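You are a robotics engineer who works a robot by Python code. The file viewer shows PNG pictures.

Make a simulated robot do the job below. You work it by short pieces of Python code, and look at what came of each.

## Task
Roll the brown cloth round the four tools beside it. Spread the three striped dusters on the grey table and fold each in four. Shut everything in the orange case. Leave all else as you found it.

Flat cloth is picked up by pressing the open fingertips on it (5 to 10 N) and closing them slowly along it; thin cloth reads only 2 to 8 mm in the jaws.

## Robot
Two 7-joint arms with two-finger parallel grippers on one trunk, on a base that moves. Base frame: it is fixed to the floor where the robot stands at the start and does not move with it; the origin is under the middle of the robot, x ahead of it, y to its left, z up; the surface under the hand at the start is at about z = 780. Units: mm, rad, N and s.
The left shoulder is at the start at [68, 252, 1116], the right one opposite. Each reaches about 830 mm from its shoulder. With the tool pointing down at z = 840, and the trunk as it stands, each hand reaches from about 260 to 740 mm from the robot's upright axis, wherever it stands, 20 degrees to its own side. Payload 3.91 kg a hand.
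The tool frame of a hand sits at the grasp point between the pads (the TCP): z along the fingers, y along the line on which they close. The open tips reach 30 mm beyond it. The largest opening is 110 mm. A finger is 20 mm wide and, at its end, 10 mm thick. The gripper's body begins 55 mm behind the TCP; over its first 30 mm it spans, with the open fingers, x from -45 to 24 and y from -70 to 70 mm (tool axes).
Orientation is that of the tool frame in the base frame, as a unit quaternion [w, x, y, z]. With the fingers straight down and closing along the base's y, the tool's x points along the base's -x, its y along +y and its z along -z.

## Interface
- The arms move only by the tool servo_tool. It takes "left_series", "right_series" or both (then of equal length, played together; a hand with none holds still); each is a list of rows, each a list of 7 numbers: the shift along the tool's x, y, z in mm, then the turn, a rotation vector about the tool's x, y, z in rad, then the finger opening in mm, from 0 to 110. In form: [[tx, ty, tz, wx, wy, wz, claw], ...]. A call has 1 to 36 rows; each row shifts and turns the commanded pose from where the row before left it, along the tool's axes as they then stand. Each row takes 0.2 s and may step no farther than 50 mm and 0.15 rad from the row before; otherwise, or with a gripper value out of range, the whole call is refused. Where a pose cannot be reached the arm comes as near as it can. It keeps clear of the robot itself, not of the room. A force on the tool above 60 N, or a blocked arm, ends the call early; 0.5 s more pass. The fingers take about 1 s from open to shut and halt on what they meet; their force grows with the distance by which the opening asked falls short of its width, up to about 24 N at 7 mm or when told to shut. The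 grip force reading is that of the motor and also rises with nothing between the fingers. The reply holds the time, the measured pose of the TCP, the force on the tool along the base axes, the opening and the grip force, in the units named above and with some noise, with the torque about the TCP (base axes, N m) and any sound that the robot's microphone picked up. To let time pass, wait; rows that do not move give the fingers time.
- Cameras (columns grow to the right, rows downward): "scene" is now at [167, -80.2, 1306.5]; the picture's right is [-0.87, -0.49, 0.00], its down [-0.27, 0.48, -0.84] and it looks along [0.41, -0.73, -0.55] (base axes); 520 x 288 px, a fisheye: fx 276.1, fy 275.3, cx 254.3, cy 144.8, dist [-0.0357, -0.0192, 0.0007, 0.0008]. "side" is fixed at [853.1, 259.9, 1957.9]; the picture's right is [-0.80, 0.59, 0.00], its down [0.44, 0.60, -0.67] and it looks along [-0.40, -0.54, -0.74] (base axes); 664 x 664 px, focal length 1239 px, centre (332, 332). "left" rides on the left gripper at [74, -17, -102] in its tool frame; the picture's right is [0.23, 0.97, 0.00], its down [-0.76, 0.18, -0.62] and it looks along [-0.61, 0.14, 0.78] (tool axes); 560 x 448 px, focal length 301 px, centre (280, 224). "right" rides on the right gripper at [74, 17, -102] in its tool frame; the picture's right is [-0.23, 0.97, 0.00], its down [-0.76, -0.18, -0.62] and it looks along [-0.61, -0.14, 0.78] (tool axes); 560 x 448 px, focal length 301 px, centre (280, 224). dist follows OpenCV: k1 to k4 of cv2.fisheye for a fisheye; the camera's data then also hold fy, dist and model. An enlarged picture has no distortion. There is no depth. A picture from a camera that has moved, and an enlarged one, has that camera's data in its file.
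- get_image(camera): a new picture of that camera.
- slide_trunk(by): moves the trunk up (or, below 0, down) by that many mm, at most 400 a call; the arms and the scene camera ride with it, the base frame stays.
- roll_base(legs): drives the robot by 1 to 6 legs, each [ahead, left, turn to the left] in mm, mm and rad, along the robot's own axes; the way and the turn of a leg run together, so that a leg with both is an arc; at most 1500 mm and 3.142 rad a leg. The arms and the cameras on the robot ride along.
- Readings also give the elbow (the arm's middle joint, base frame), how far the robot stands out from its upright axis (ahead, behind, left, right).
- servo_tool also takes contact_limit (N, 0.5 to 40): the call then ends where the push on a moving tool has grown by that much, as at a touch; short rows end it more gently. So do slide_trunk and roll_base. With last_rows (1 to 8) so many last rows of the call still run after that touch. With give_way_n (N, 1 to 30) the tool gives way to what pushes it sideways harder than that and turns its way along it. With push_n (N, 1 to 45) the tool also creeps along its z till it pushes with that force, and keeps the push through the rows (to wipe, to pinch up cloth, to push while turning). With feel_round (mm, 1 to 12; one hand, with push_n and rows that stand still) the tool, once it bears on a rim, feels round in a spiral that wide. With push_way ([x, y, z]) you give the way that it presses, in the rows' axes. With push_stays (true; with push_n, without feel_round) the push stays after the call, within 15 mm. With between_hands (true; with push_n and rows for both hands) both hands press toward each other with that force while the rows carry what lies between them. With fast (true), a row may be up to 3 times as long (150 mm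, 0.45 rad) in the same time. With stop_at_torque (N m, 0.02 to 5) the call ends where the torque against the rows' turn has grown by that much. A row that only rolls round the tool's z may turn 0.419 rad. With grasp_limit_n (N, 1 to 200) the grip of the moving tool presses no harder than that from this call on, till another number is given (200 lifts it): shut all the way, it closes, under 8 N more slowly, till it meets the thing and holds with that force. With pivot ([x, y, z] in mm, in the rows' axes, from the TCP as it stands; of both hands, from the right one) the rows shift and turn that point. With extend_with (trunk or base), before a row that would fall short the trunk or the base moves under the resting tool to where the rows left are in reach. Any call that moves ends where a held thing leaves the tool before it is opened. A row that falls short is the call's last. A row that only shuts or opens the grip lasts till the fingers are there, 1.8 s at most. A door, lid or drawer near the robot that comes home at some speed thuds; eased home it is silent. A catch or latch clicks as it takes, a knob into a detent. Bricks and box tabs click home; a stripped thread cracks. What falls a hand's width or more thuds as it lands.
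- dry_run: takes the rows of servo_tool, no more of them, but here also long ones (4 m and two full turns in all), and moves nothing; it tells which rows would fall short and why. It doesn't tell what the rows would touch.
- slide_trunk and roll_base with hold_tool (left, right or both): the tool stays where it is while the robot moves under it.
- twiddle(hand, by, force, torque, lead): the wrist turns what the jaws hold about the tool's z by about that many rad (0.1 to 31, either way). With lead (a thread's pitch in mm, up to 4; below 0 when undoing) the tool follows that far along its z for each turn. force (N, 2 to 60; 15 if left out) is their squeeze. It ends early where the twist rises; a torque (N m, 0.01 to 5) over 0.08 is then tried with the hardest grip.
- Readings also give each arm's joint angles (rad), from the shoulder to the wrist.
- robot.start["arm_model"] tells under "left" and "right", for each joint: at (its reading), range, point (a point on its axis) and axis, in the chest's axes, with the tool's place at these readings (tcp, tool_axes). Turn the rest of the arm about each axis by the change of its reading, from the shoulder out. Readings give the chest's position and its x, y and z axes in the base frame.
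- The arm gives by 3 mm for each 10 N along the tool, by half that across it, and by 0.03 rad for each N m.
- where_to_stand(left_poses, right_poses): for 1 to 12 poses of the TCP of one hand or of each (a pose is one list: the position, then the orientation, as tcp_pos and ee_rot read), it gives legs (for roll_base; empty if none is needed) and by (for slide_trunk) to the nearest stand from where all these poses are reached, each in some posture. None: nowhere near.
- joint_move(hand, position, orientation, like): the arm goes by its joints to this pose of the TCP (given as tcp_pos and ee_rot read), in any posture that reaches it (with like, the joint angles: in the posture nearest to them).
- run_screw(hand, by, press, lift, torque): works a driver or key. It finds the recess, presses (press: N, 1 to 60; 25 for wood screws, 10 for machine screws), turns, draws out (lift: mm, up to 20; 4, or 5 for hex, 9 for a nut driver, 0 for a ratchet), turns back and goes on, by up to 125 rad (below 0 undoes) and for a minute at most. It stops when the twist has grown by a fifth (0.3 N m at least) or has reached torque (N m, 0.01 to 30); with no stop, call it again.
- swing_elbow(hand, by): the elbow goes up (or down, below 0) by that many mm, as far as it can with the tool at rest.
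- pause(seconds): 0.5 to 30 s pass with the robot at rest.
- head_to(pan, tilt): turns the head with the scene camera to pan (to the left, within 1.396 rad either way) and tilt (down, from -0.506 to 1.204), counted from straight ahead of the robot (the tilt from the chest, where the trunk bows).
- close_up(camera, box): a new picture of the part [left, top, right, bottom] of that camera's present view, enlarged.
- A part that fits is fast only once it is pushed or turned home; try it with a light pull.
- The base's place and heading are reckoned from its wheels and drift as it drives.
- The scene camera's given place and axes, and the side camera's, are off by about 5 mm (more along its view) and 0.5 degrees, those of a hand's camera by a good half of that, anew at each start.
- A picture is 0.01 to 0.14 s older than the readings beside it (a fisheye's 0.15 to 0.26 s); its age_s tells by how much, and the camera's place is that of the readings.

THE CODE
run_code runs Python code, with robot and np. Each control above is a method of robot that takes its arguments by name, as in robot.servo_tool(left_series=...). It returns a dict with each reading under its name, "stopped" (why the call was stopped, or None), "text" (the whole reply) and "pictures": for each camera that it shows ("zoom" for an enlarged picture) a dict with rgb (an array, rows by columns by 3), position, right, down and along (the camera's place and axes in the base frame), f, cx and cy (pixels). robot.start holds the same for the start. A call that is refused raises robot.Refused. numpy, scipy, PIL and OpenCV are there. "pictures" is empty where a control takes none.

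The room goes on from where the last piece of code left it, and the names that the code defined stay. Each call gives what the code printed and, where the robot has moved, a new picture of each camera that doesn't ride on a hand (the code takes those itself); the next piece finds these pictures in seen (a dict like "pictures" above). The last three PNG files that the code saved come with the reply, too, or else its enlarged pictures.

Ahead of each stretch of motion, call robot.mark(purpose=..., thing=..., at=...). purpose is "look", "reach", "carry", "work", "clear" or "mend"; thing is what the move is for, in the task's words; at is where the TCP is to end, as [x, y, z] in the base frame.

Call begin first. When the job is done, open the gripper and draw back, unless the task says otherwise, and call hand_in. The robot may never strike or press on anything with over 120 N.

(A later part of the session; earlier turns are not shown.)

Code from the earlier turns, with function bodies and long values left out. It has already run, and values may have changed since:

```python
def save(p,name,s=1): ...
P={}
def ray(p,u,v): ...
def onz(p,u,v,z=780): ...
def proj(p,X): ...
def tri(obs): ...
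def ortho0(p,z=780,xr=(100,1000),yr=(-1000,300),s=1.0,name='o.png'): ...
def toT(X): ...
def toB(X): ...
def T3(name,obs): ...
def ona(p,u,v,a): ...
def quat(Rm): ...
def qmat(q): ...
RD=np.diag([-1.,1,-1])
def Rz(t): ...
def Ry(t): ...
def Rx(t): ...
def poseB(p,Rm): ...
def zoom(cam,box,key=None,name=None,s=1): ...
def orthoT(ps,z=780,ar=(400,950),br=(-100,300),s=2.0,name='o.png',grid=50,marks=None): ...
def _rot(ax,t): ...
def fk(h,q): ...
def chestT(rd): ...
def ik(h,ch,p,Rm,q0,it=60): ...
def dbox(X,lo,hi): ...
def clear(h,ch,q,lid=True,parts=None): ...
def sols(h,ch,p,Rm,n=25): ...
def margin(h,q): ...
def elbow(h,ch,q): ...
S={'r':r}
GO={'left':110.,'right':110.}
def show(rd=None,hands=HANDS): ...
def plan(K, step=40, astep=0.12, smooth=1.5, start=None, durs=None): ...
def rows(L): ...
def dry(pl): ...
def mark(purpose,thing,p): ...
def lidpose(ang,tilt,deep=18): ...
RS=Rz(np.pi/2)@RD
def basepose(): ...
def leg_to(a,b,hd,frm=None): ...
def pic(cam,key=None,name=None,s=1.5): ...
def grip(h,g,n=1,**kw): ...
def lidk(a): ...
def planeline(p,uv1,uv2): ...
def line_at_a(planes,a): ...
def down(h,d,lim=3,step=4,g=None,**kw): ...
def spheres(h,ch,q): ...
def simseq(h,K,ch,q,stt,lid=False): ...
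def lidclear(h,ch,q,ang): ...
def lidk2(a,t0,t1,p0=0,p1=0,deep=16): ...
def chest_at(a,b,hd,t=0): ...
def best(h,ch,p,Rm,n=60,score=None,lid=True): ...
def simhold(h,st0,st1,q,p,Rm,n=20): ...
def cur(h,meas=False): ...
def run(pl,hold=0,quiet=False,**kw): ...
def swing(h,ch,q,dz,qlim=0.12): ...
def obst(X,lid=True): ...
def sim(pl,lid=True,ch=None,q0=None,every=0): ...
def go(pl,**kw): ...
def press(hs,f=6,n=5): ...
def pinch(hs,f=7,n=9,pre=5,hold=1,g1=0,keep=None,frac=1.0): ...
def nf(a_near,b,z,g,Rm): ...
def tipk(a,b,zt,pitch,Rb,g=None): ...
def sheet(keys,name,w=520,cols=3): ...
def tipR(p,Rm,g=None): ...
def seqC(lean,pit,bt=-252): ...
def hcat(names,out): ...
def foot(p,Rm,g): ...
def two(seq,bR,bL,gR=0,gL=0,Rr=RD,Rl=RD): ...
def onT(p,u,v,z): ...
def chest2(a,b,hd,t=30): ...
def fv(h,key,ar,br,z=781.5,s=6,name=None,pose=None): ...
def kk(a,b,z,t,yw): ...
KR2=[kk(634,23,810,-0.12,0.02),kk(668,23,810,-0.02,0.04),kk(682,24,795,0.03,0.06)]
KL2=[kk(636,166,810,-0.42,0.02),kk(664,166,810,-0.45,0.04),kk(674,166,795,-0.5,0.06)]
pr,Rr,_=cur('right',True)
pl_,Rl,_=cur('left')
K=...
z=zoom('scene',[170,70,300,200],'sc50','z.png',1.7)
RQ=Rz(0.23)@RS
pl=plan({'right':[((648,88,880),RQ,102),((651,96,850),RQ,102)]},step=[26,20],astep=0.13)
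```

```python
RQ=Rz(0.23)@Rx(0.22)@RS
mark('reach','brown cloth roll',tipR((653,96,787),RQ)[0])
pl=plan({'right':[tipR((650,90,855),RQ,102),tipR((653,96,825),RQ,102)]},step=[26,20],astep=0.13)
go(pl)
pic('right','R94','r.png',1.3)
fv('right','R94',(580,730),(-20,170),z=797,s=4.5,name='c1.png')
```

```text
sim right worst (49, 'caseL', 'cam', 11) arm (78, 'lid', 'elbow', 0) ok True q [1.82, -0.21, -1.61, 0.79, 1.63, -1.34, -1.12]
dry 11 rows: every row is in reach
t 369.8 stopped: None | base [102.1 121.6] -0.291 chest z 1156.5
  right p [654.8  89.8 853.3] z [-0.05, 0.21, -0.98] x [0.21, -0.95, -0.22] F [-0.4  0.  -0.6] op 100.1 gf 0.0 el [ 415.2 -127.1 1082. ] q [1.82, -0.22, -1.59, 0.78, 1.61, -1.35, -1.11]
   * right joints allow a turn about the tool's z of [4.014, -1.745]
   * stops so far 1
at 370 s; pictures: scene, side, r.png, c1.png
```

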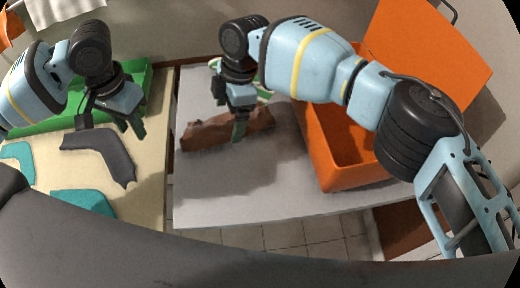

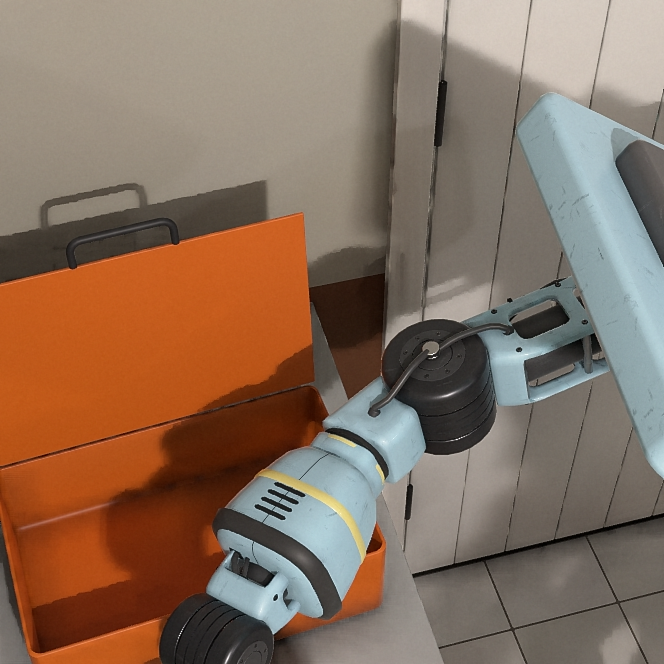

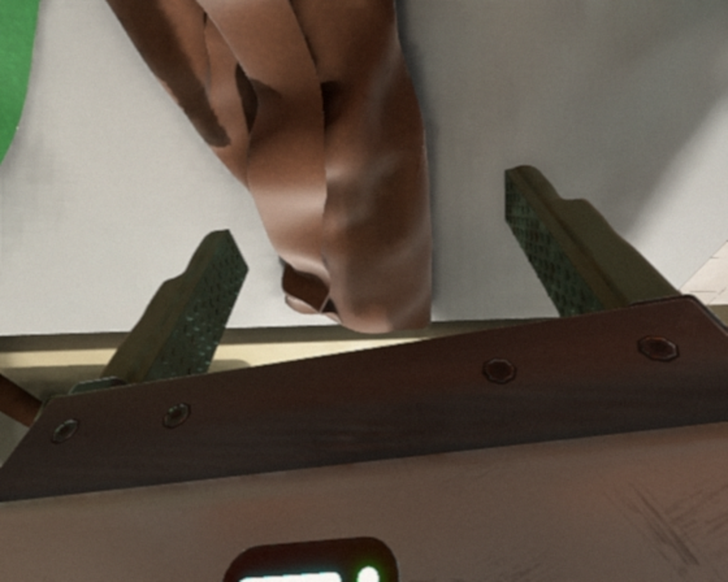

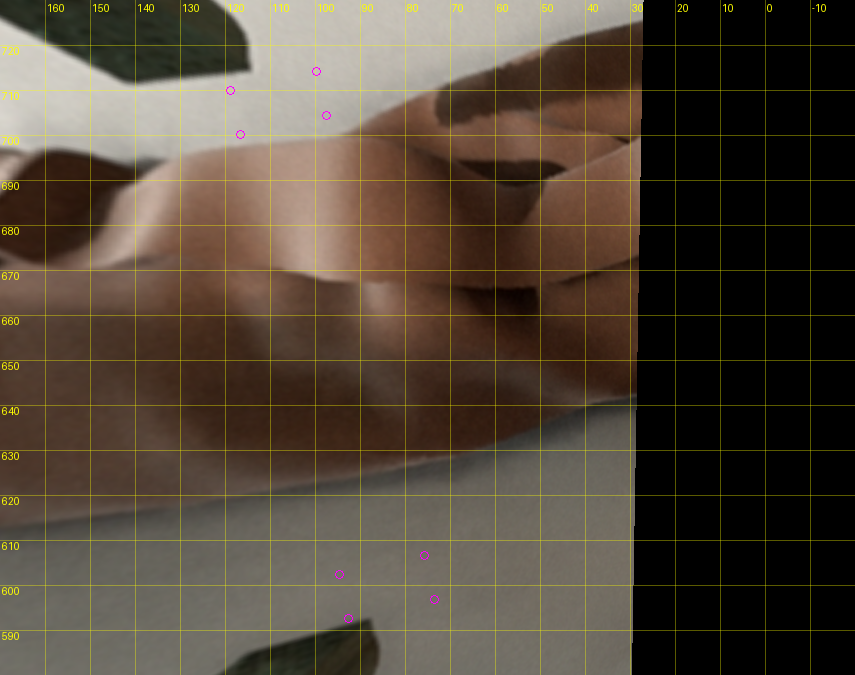

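```python
go(plan({'right':[tipR((659,95,810),RQ,100),tipR((659,95,787.5),RQ,100)]},step=10,smooth=1),quiet=True)
S['r']=robot.servo_tool(right_series=[[0,0,0,0,0,0,55.0],[0,0,0,0,0,0,0.0]],grasp_limit_n=13);GO['right']=0;show(S['r'],['right'])
pic('right','R95','l.png',1.3)
mark('carry','brown cloth roll',(655,-240,842))
go(plan({'right':[tipR((650,90,845),RQ,0)]},step=9,smooth=1),hold=3)
pic('right','R96','r.png',1.3)
z=zoom('scene',[170,60,300,190],'sc51','z.png',1.7)
```

```text
sim right worst (30, 'caseL', 'cam', 5) arm (73, 'caseL', 'fore', 5) ok True q [1.75, -0.28, -1.61, 0.63, 1.6, -1.3, -1.22]
dry 5 rows: every row is in reach
t 376.0 stopped: None | base [102.1 121.6] -0.291 chest z 1156.6
  right p [660.9  88.6 819.4] z [-0.05, 0.21, -0.98] x [0.22, -0.95, -0.21] F [-0.8 -0.2  4.2] op 10.8 gf 9.2 el [ 409.8 -104.4 1064.9] q [1.75, -0.28, -1.59, 0.62, 1.58, -1.31, -1.22]
   * left_mean force [-0.59, 0.45, -0.24]
   * right_mean force [-0.09, 0.19, 0.51]
   * right joints allow a turn about the tool's z of [4.189, -1.745]
   * stops so far 1
 sim right worst (30, 'caseL', 'cam', 0) arm (73, 'caseL', 'fore', 0) ok True q [1.84, -0.17, -1.56, 0.86, 1.61, -1.38, -1.08]
dry 8 rows: every row is in reach
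t 378.5 stopped: None | base [102.1 121.6] -0.291 chest z 1155.7
  right p [651.8  83.5 874.7] z [-0.05, 0.21, -0.98] x [0.22, -0.95, -0.22] F [-0.2  0.2 -1.8] op 9.2 gf 11.5 el [ 417.2 -140.7 1095. ] q [1.86, -0.18, -1.6, 0.86, 1.64, -1.37, -1.09]
   * left_mean force [-0.5, 0.44, 0.12]
   * right_mean force [-0.22, 0.24, -1.71]
   * right joints allow a turn about the tool's z of [4.014, -1.92]
   * stops so far 1
at 379 s; pictures: scene, side, l.png, r.png, z.png
```

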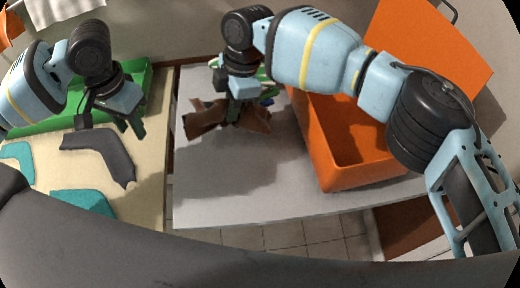

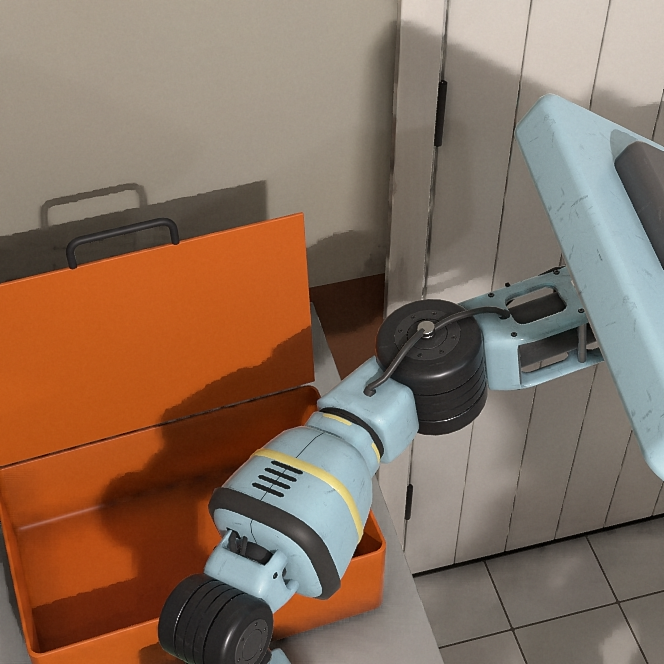

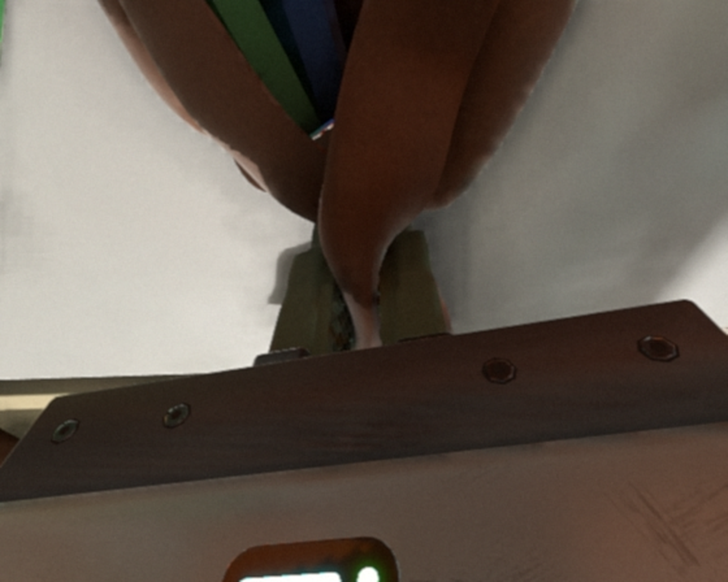

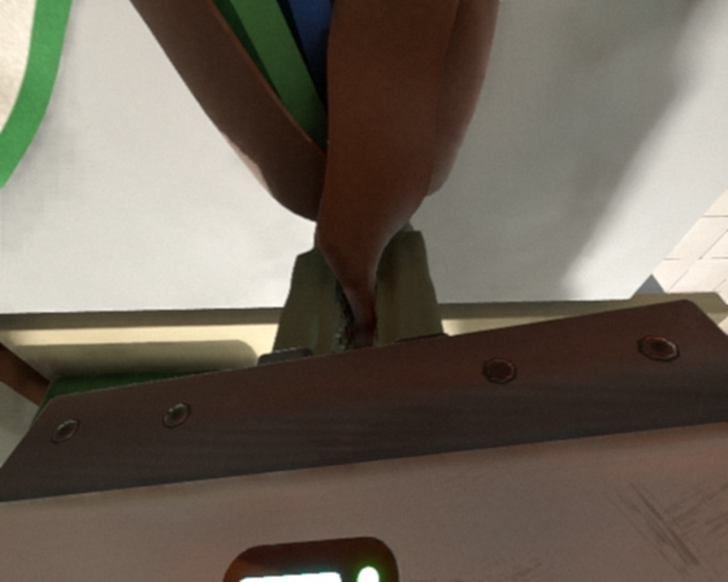

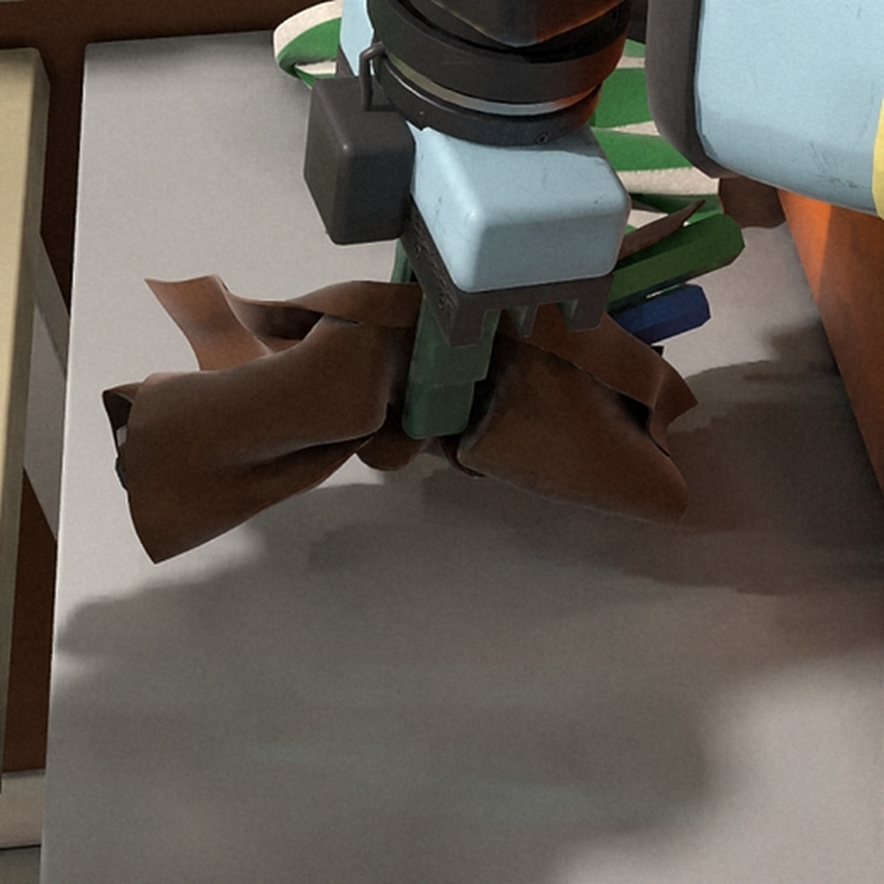

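```python
mark('mend','brown cloth roll',(585,92,825))
RQ0=Rz(0.03)@Rx(0.22)@RS
pl=plan({'right':[tipR((600,97,838),RQ0,0),tipR((586,98,812),RQ0,0),tipR((585,98,794),RQ0,0)]},step=[14,12,7],smooth=1)
go(pl,quiet=True)
p0=cur('right')[0]
pl=plan({'right':[(p0,RQ0,40),(p0+[0,-6,36],RQ0,56),((560,-20,935),Rz(-0.6)@RS,50)]},step=[8,14,28],durs=[2.5,None,None],smooth=1)
go(pl,grasp_limit_n=200)
z=zoom('scene',[165,85,305,225],'sc52','z.png',1.7)
pic('right','R97','r.png',1.3)
orthoT(z,z=788,ar=(470,700),br=(-70,250),s=3.3,name='c.png',grid=20)
```

```text
sim right worst (42, 'caseL', 'cam', 10) arm (69, 'caseL', 'fore', 10) ok True q [1.79, -0.01, -1.69, 1.28, 1.51, -1.21, -0.6]
dry 10 rows: every row is in reach
 sim right worst (42, 'caseL', 'cam', 0) arm (51, 'lid', 'elbow', 11) ok True q [2.04, 0.24, -1.65, 1.61, 1.58, -1.49, 0.11]
dry 12 rows: every row is in reach
t 383.9 stopped: None | base [102.1 121.6] -0.291 chest z 1155.9
  right p [558.8 -20.1 935. ] z [0.01, -0.0, -1.0] x [-0.57, -0.82, -0.0] F [-0.3  0.2 -0.5] op 49.9 gf 0.0 el [ 388.8 -277.1 1150.7] q [2.04, 0.24, -1.66, 1.62, 1.58, -1.48, 0.12]
   * right joints allow a turn about the tool's z of [2.793, -2.967]
   * stops so far 1
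at 384 s; pictures: scene, side, z.png, r.png, c.png
```

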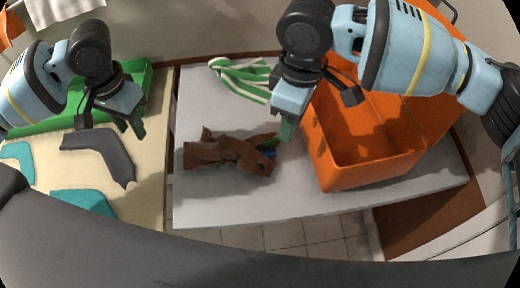

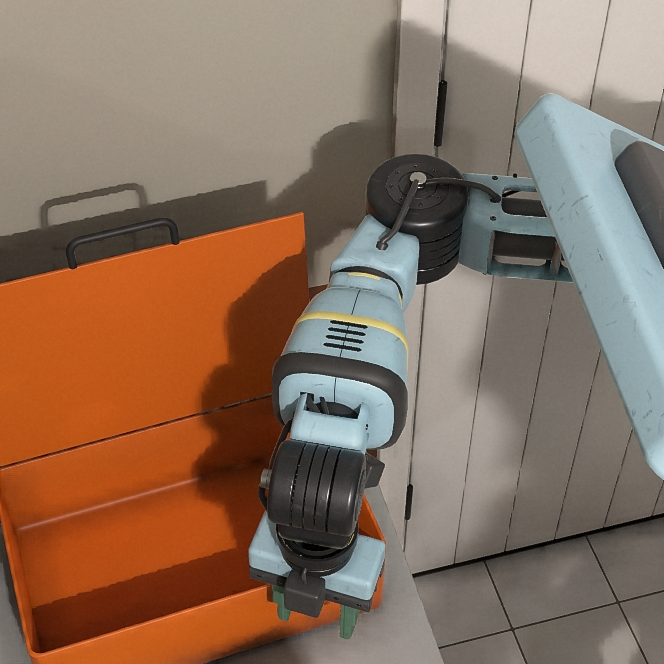

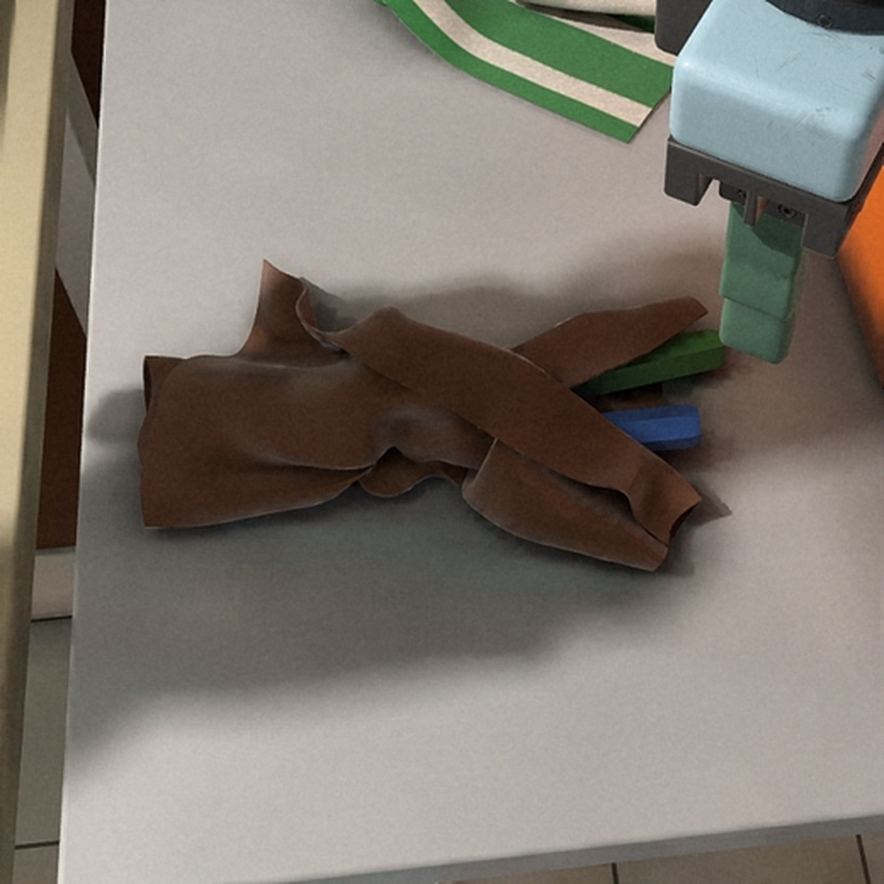

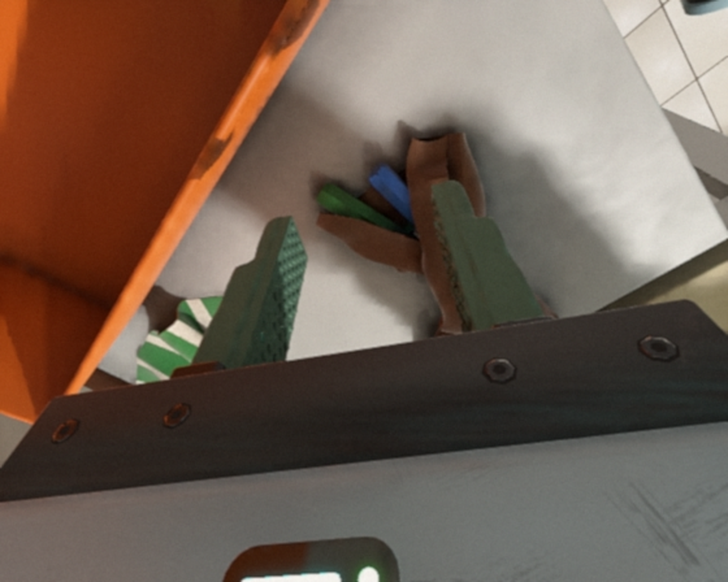

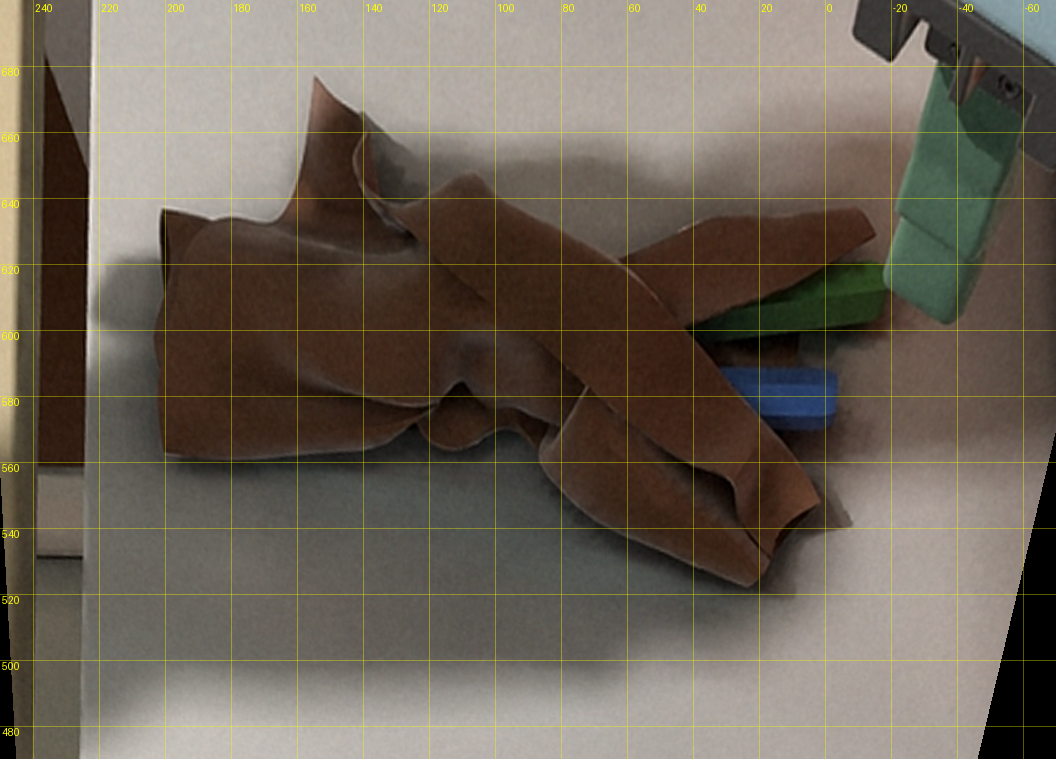

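```python
import inspect
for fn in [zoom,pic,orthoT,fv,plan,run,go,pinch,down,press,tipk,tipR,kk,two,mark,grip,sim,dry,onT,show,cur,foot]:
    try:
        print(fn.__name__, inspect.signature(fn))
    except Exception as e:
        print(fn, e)
show()
z1=zoom('scene',[170,85,300,215],'z1','z1.png',1)
pic('right','r','r.png',1)
pic('left','l','l.png',1)
```

```text
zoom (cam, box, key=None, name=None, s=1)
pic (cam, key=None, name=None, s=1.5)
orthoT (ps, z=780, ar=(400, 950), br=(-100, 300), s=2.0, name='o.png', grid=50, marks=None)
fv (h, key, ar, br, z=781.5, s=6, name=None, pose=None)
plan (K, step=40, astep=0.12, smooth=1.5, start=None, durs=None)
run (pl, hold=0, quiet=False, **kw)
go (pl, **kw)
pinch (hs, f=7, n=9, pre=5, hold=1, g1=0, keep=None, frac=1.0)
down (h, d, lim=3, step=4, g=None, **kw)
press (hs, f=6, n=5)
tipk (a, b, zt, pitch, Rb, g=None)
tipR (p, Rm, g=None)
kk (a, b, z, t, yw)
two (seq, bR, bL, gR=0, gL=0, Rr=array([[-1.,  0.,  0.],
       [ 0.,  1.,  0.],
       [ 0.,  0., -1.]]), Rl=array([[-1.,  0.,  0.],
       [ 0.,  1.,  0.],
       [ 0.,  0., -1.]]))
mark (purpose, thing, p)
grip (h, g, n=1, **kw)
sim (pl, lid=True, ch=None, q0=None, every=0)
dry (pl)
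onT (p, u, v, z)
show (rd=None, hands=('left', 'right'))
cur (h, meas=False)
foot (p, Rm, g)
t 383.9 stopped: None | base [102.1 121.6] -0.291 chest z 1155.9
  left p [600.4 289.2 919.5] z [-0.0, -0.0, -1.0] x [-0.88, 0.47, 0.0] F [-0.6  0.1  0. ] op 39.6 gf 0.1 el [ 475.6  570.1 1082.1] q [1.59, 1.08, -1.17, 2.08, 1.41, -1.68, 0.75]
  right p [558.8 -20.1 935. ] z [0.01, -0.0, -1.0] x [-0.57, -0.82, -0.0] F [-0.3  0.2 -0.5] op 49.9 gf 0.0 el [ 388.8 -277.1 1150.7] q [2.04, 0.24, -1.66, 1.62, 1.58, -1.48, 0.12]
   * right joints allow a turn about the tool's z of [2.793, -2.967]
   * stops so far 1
at 384 s; pictures: z1.png, r.png, l.png
```

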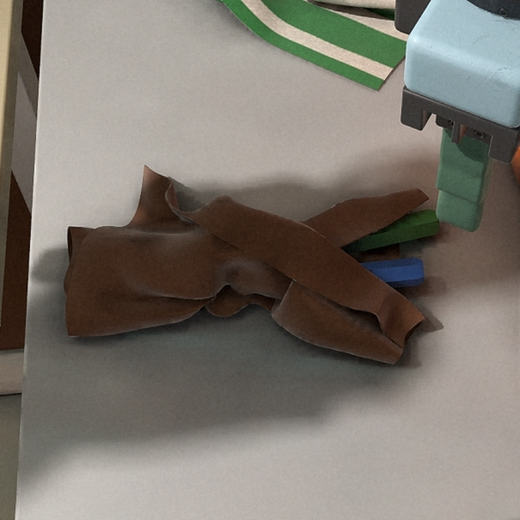

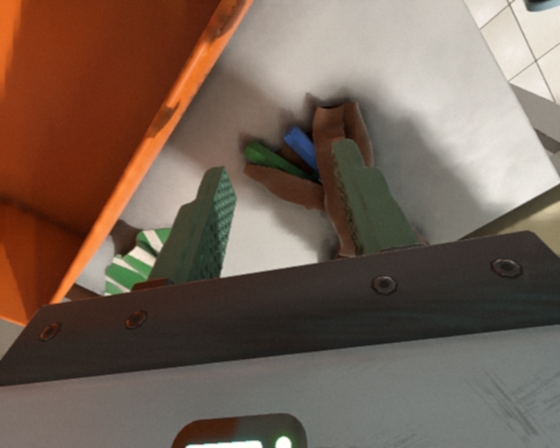

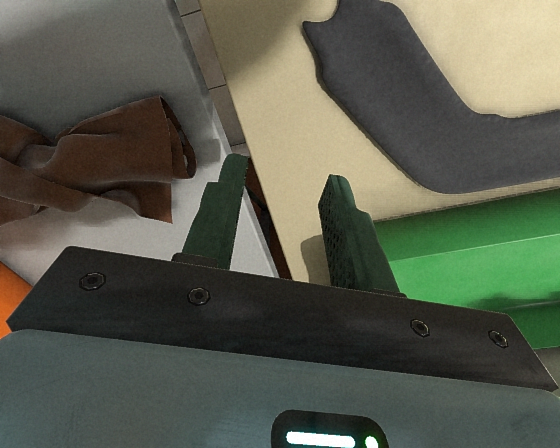

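```python
pic('scene','s','s.png',2)
pic('side','d','d.png',1.4)
```

```text
at 384 s; pictures: s.png, d.png
```

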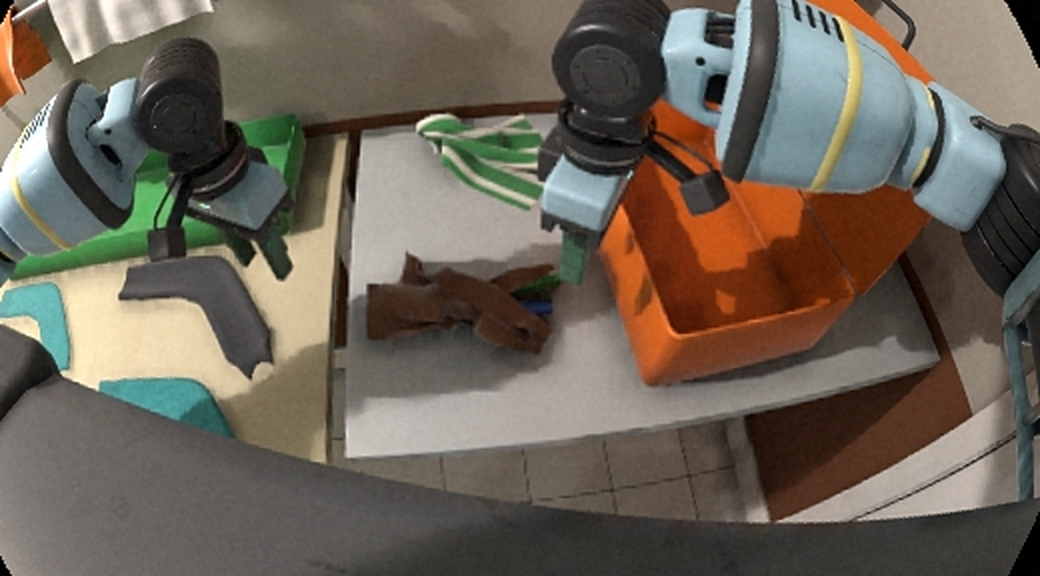

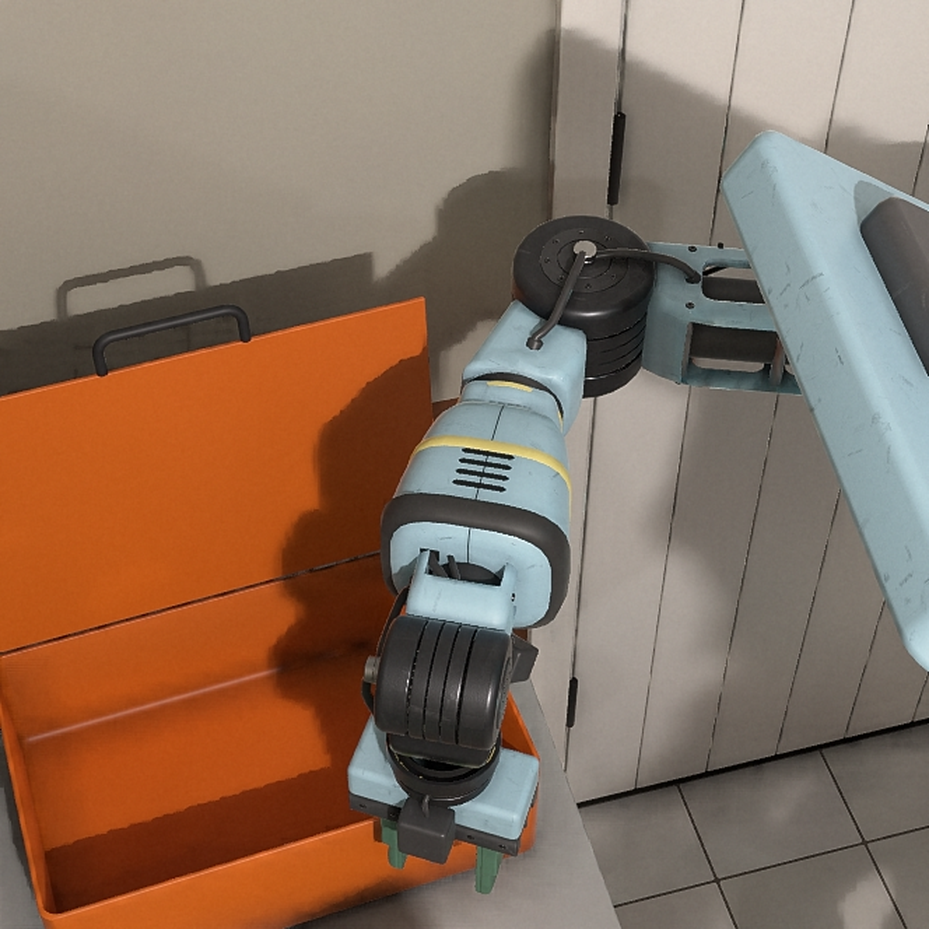

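```python
zoom('scene',[175,115,287,190],'zs','zs.png',2)
zoom('right',[235,90,385,240],'zr','zr.png',1.6)
zoom('left',[0,80,210,240],'zl','zl.png',1.6)
```

```text
at 384 s; pictures: zs.png, zr.png, zl.png
```

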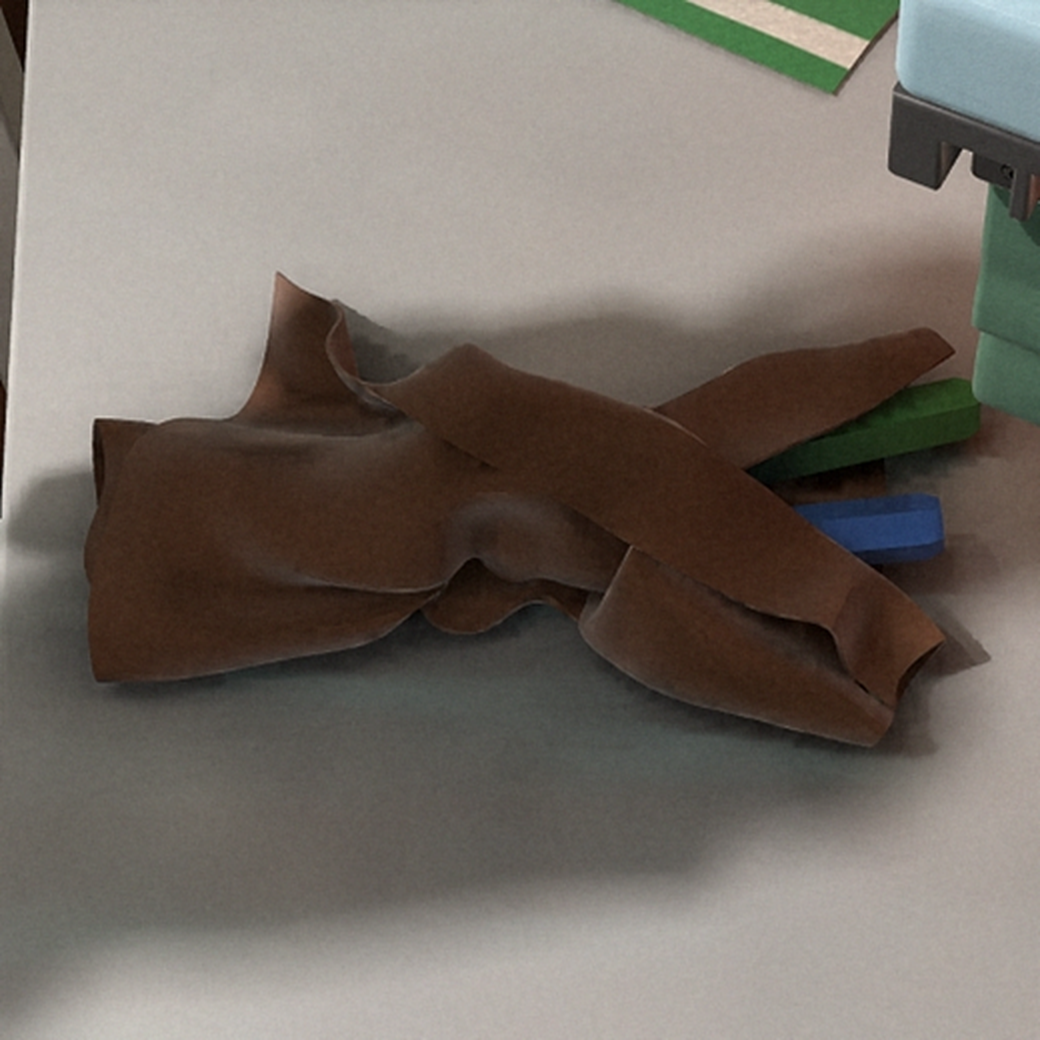

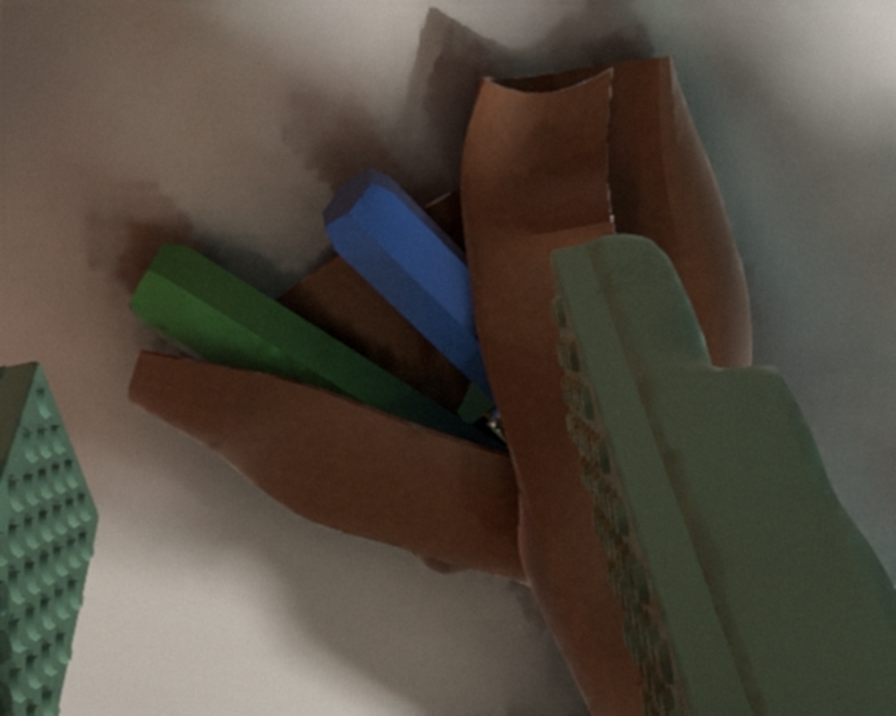

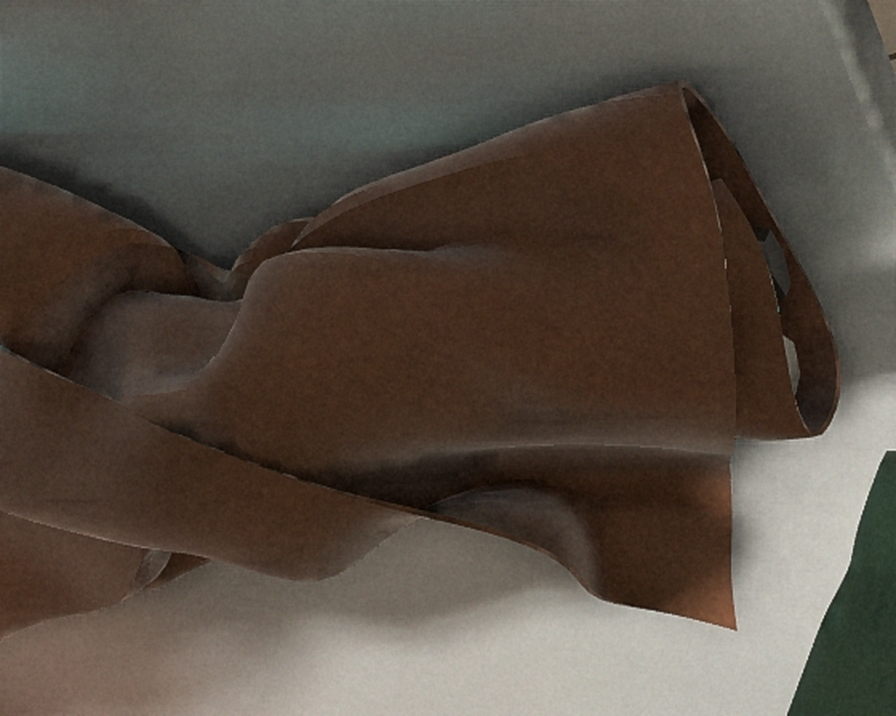

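```python
s_=P['zs'];r_=P['zr'];l_=P['zl']
T3('Lcorner',[(s_,278/2,272/2),(l_,737/1.6,629/1.6)])
T3('Ledge2',[(s_,335/2,303/2),(l_,604/1.6,601/1.6)])
T3('Lnearfold',[(s_,97/2,681/2),(l_,682/1.6,85/1.6)])
T3('Rfold',[(s_,944/2,640/2),(r_,487/1.6,78/1.6)])
T3('Rcorner',[(s_,893/2,705/2),(r_,612/1.6,68/1.6)])
T3('Rnearfold',[(s_,872/2,745/2),(r_,670/1.6,58/1.6)])
T3('Rkink',[(s_,835/2,628/2),(r_,612/1.6,225/1.6)])
T3('innerRcorner',[(s_,955/2,351/2),(r_,142/1.6,352/1.6)])
T3('innerRfold',[(s_,928/2,328/2),(r_,129/1.6,398/1.6)])
orthoT(s_,z=795,ar=(480,720),br=(-60,240),s=3.5,name='o.png',grid=20);
```

```text
Lcorner [680.4 154.8 782.7] [0.1 0.1]
Ledge2 [657.3 138.9 796.7] [0.4 0.4]
Lnearfold [567.  201.8 778.7] [0.3 0.3]
Rfold [540.6   1.4 795.9] [2.6 2.6]
Rcorner [525.9  15.7 794.9] [2.7 2.7]
Rnearfold [518.3  22.  792.3] [2.1 2.1]
Rkink [539.9  28.4 810.8] [1.5 1.5]
innerRcorner [612.9 -12.7 807.1] [2.5 2.5]
innerRfold [623.4  -7.9 803.2] [2.3 2.3]
at 384 s; pictures: o.png
```

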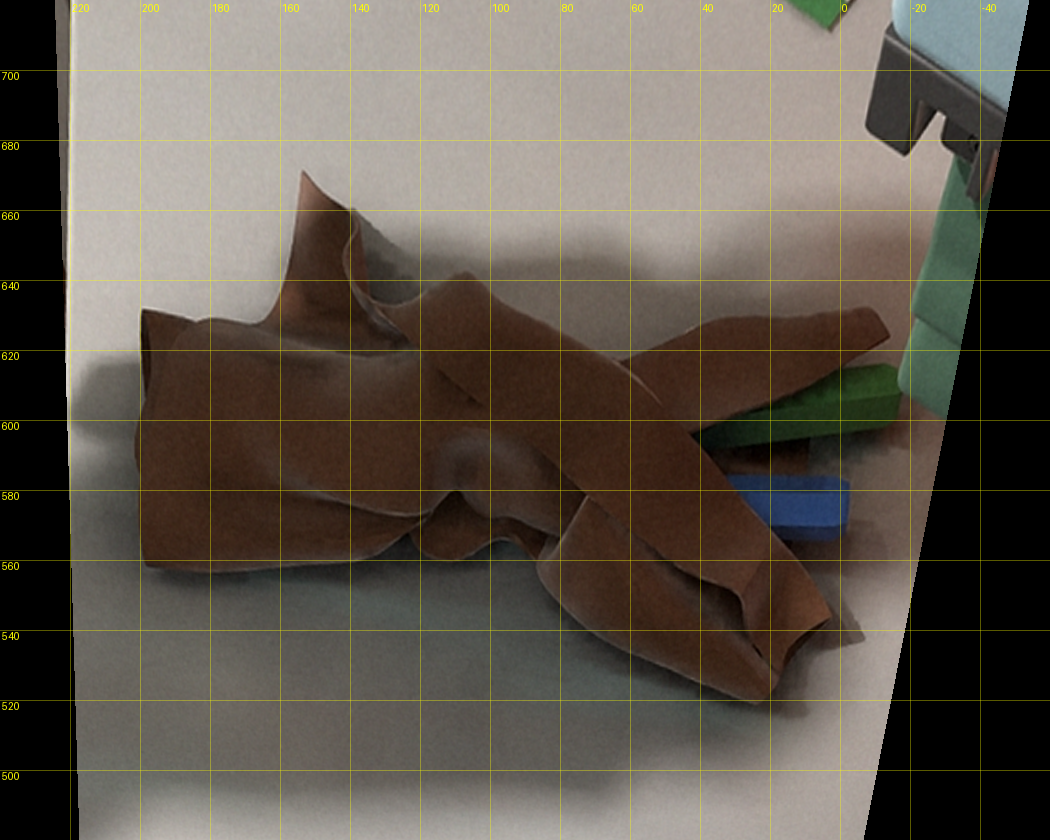

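```python
mark('mend','brown cloth',(668,154,822))
pl=plan({'left':[((655,175,880),Rz(-0.05)@RD,42),((668,154,838),Rz(0.1)@RD,42)]},step=35)
go(pl)
pic('left','l','l.png',1.5)
fv('left','l',(610,720),(100,210),z=784,s=7,name='o.png');
```

```text
sim left worst (112, 'table', 'body', 7) arm (173, 'cream', 'fore', 7) ok True q [1.56, 0.6, -1.25, 1.59, 1.19, -1.62, 1.31]
dry 7 rows: every row is in reach
t 385.8 stopped: None | base [102.1 121.6] -0.291 chest z 1155.6
  left p [667.7 154.  837.3] z [0.0, 0.0, -1.0] x [-1.0, -0.1, -0.0] F [-0.5  0.1 -0.4] op 42.6 gf 0.1 el [ 533.5  431.4 1026. ] q [1.56, 0.6, -1.26, 1.59, 1.19, -1.61, 1.31]
   * left joints allow a turn about the tool's z of [4.363, -1.745]
   * stops so far 1
at 386 s; pictures: scene, side, l.png, o.png
```

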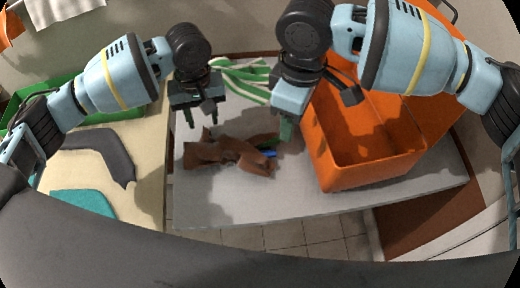

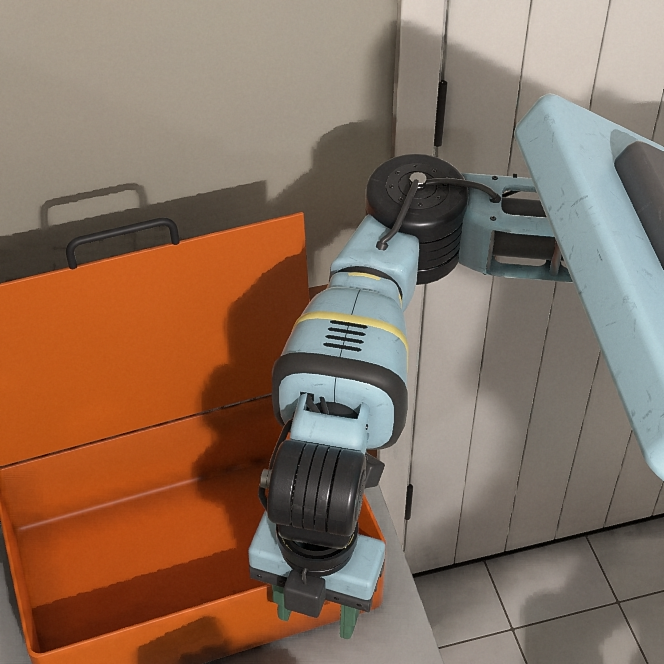

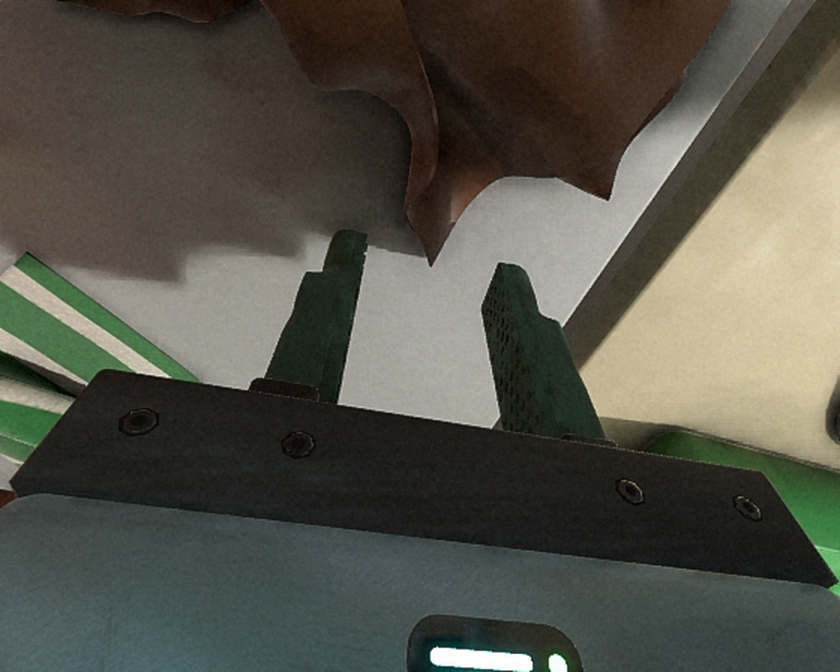

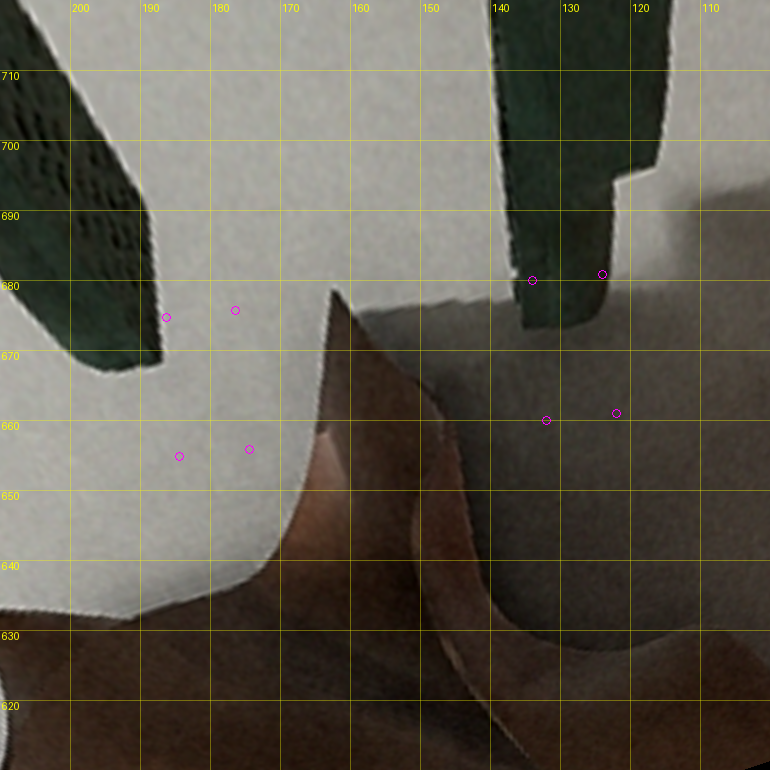

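```python
mark('mend','brown cloth',(661,155,811))
pl=plan({'left':[((662,155,822),None,42),((661,155,813),None,42)]},step=[12,6],smooth=1)
run(pl)
pinch(['left'],f=5,n=6,pre=3)
pic('left','l','l.png',1.5)
```

```text
t 386.9 stopped: None | base [102.1 121.6] -0.291 chest z 1155.2
  left p [660.9 154.8 813.7] z [0.0, 0.0, -1.0] x [-1.0, -0.1, -0.0] F [-0.2  0.   0.4] op 42.6 gf 0.0 el [ 529.6  433.2 1017.9] q [1.54, 0.61, -1.3, 1.59, 1.18, -1.56, 1.32]
   * left joints allow a turn about the tool's z of [4.363, -1.745]
   * stops so far 1
t 390.3 stopped: None | base [102.1 121.6] -0.291 chest z 1155.2
  left p [660.3 155.  807.6] z [0.0, 0.0, -1.0] x [-1.0, -0.09, -0.0] F [-0.6 -0.2  5. ] op 1.8 gf 23.2 el [ 528.8  433.  1015.1] q [1.52, 0.61, -1.3, 1.58, 1.17, -1.55, 1.31]
   * left_mean force [0.2, 0.14, 3.21]
   * right_mean force [-0.3, 0.24, -0.59]
   * left joints allow a turn about the tool's z of [4.363, -1.745]
   * stops so far 1
at 390 s; pictures: scene, side, l.png
```

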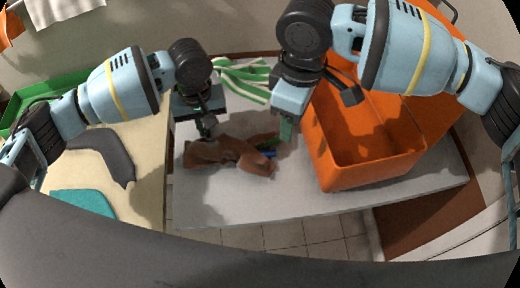

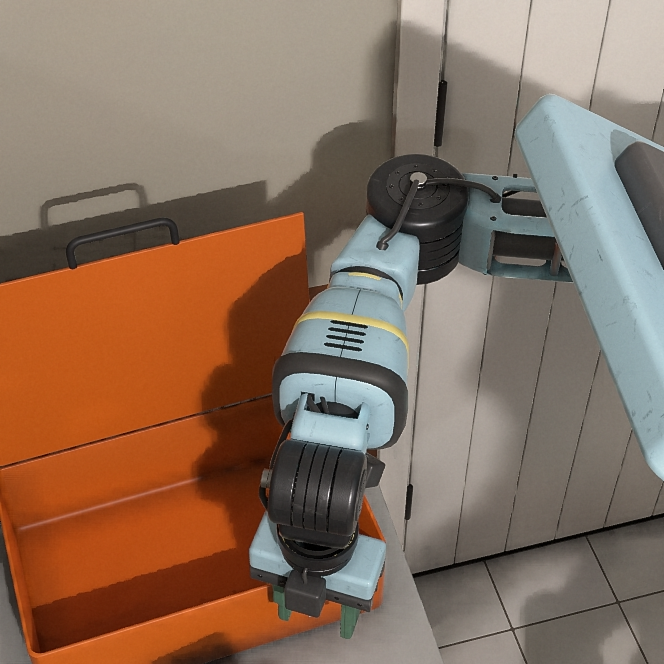

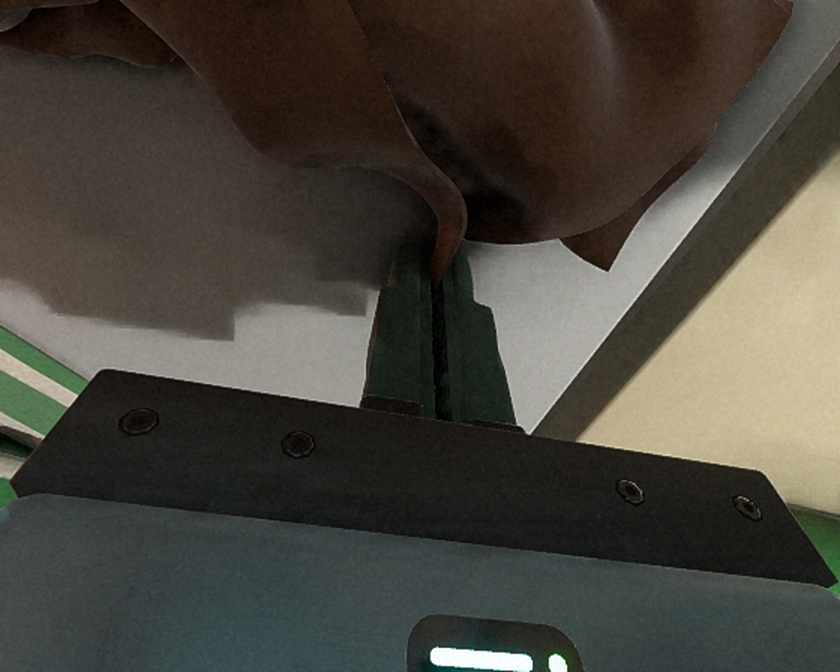

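```python
mark('mend','brown cloth',(545,200,895))
Rl=Rz(0.0)@RD
pl=plan({'left':[tipk(652,158,805,0,Rz(0.08)@RD,0),tipk(625,170,845,0,Rl,0),tipk(585,187,866,0,Rl,0),tipk(540,200,865,0,Rl,0)]},step=18)
go(pl)
zoom('scene',[165,95,295,215],'zs','zs.png',1.7)
pic('right','r','r.png',1.5)
pic('left','l','l.png',1.5)
```

```text
sim left worst (80, 'table', 'body', 0) arm (148, 'cream', 'fore', 0) ok True q [1.55, 0.84, -1.23, 2.19, 1.3, -1.73, 1.57]
dry 12 rows: every row is in reach
t 393.0 stopped: None | base [102.1 121.6] -0.291 chest z 1155.2
  left p [540.4 199.7 894.7] z [0.0, 0.0, -1.0] x [-1.0, -0.0, -0.0] F [-0.6  0.3 -0.2] op 1.8 gf 23.3 el [ 510.4  504.1 1041.9] q [1.54, 0.84, -1.22, 2.19, 1.3, -1.74, 1.57]
   * left joints allow a turn about the tool's z of [4.538, -1.396]
   * stops so far 1
at 393 s; pictures: scene, side, zs.png, r.png, l.png
```

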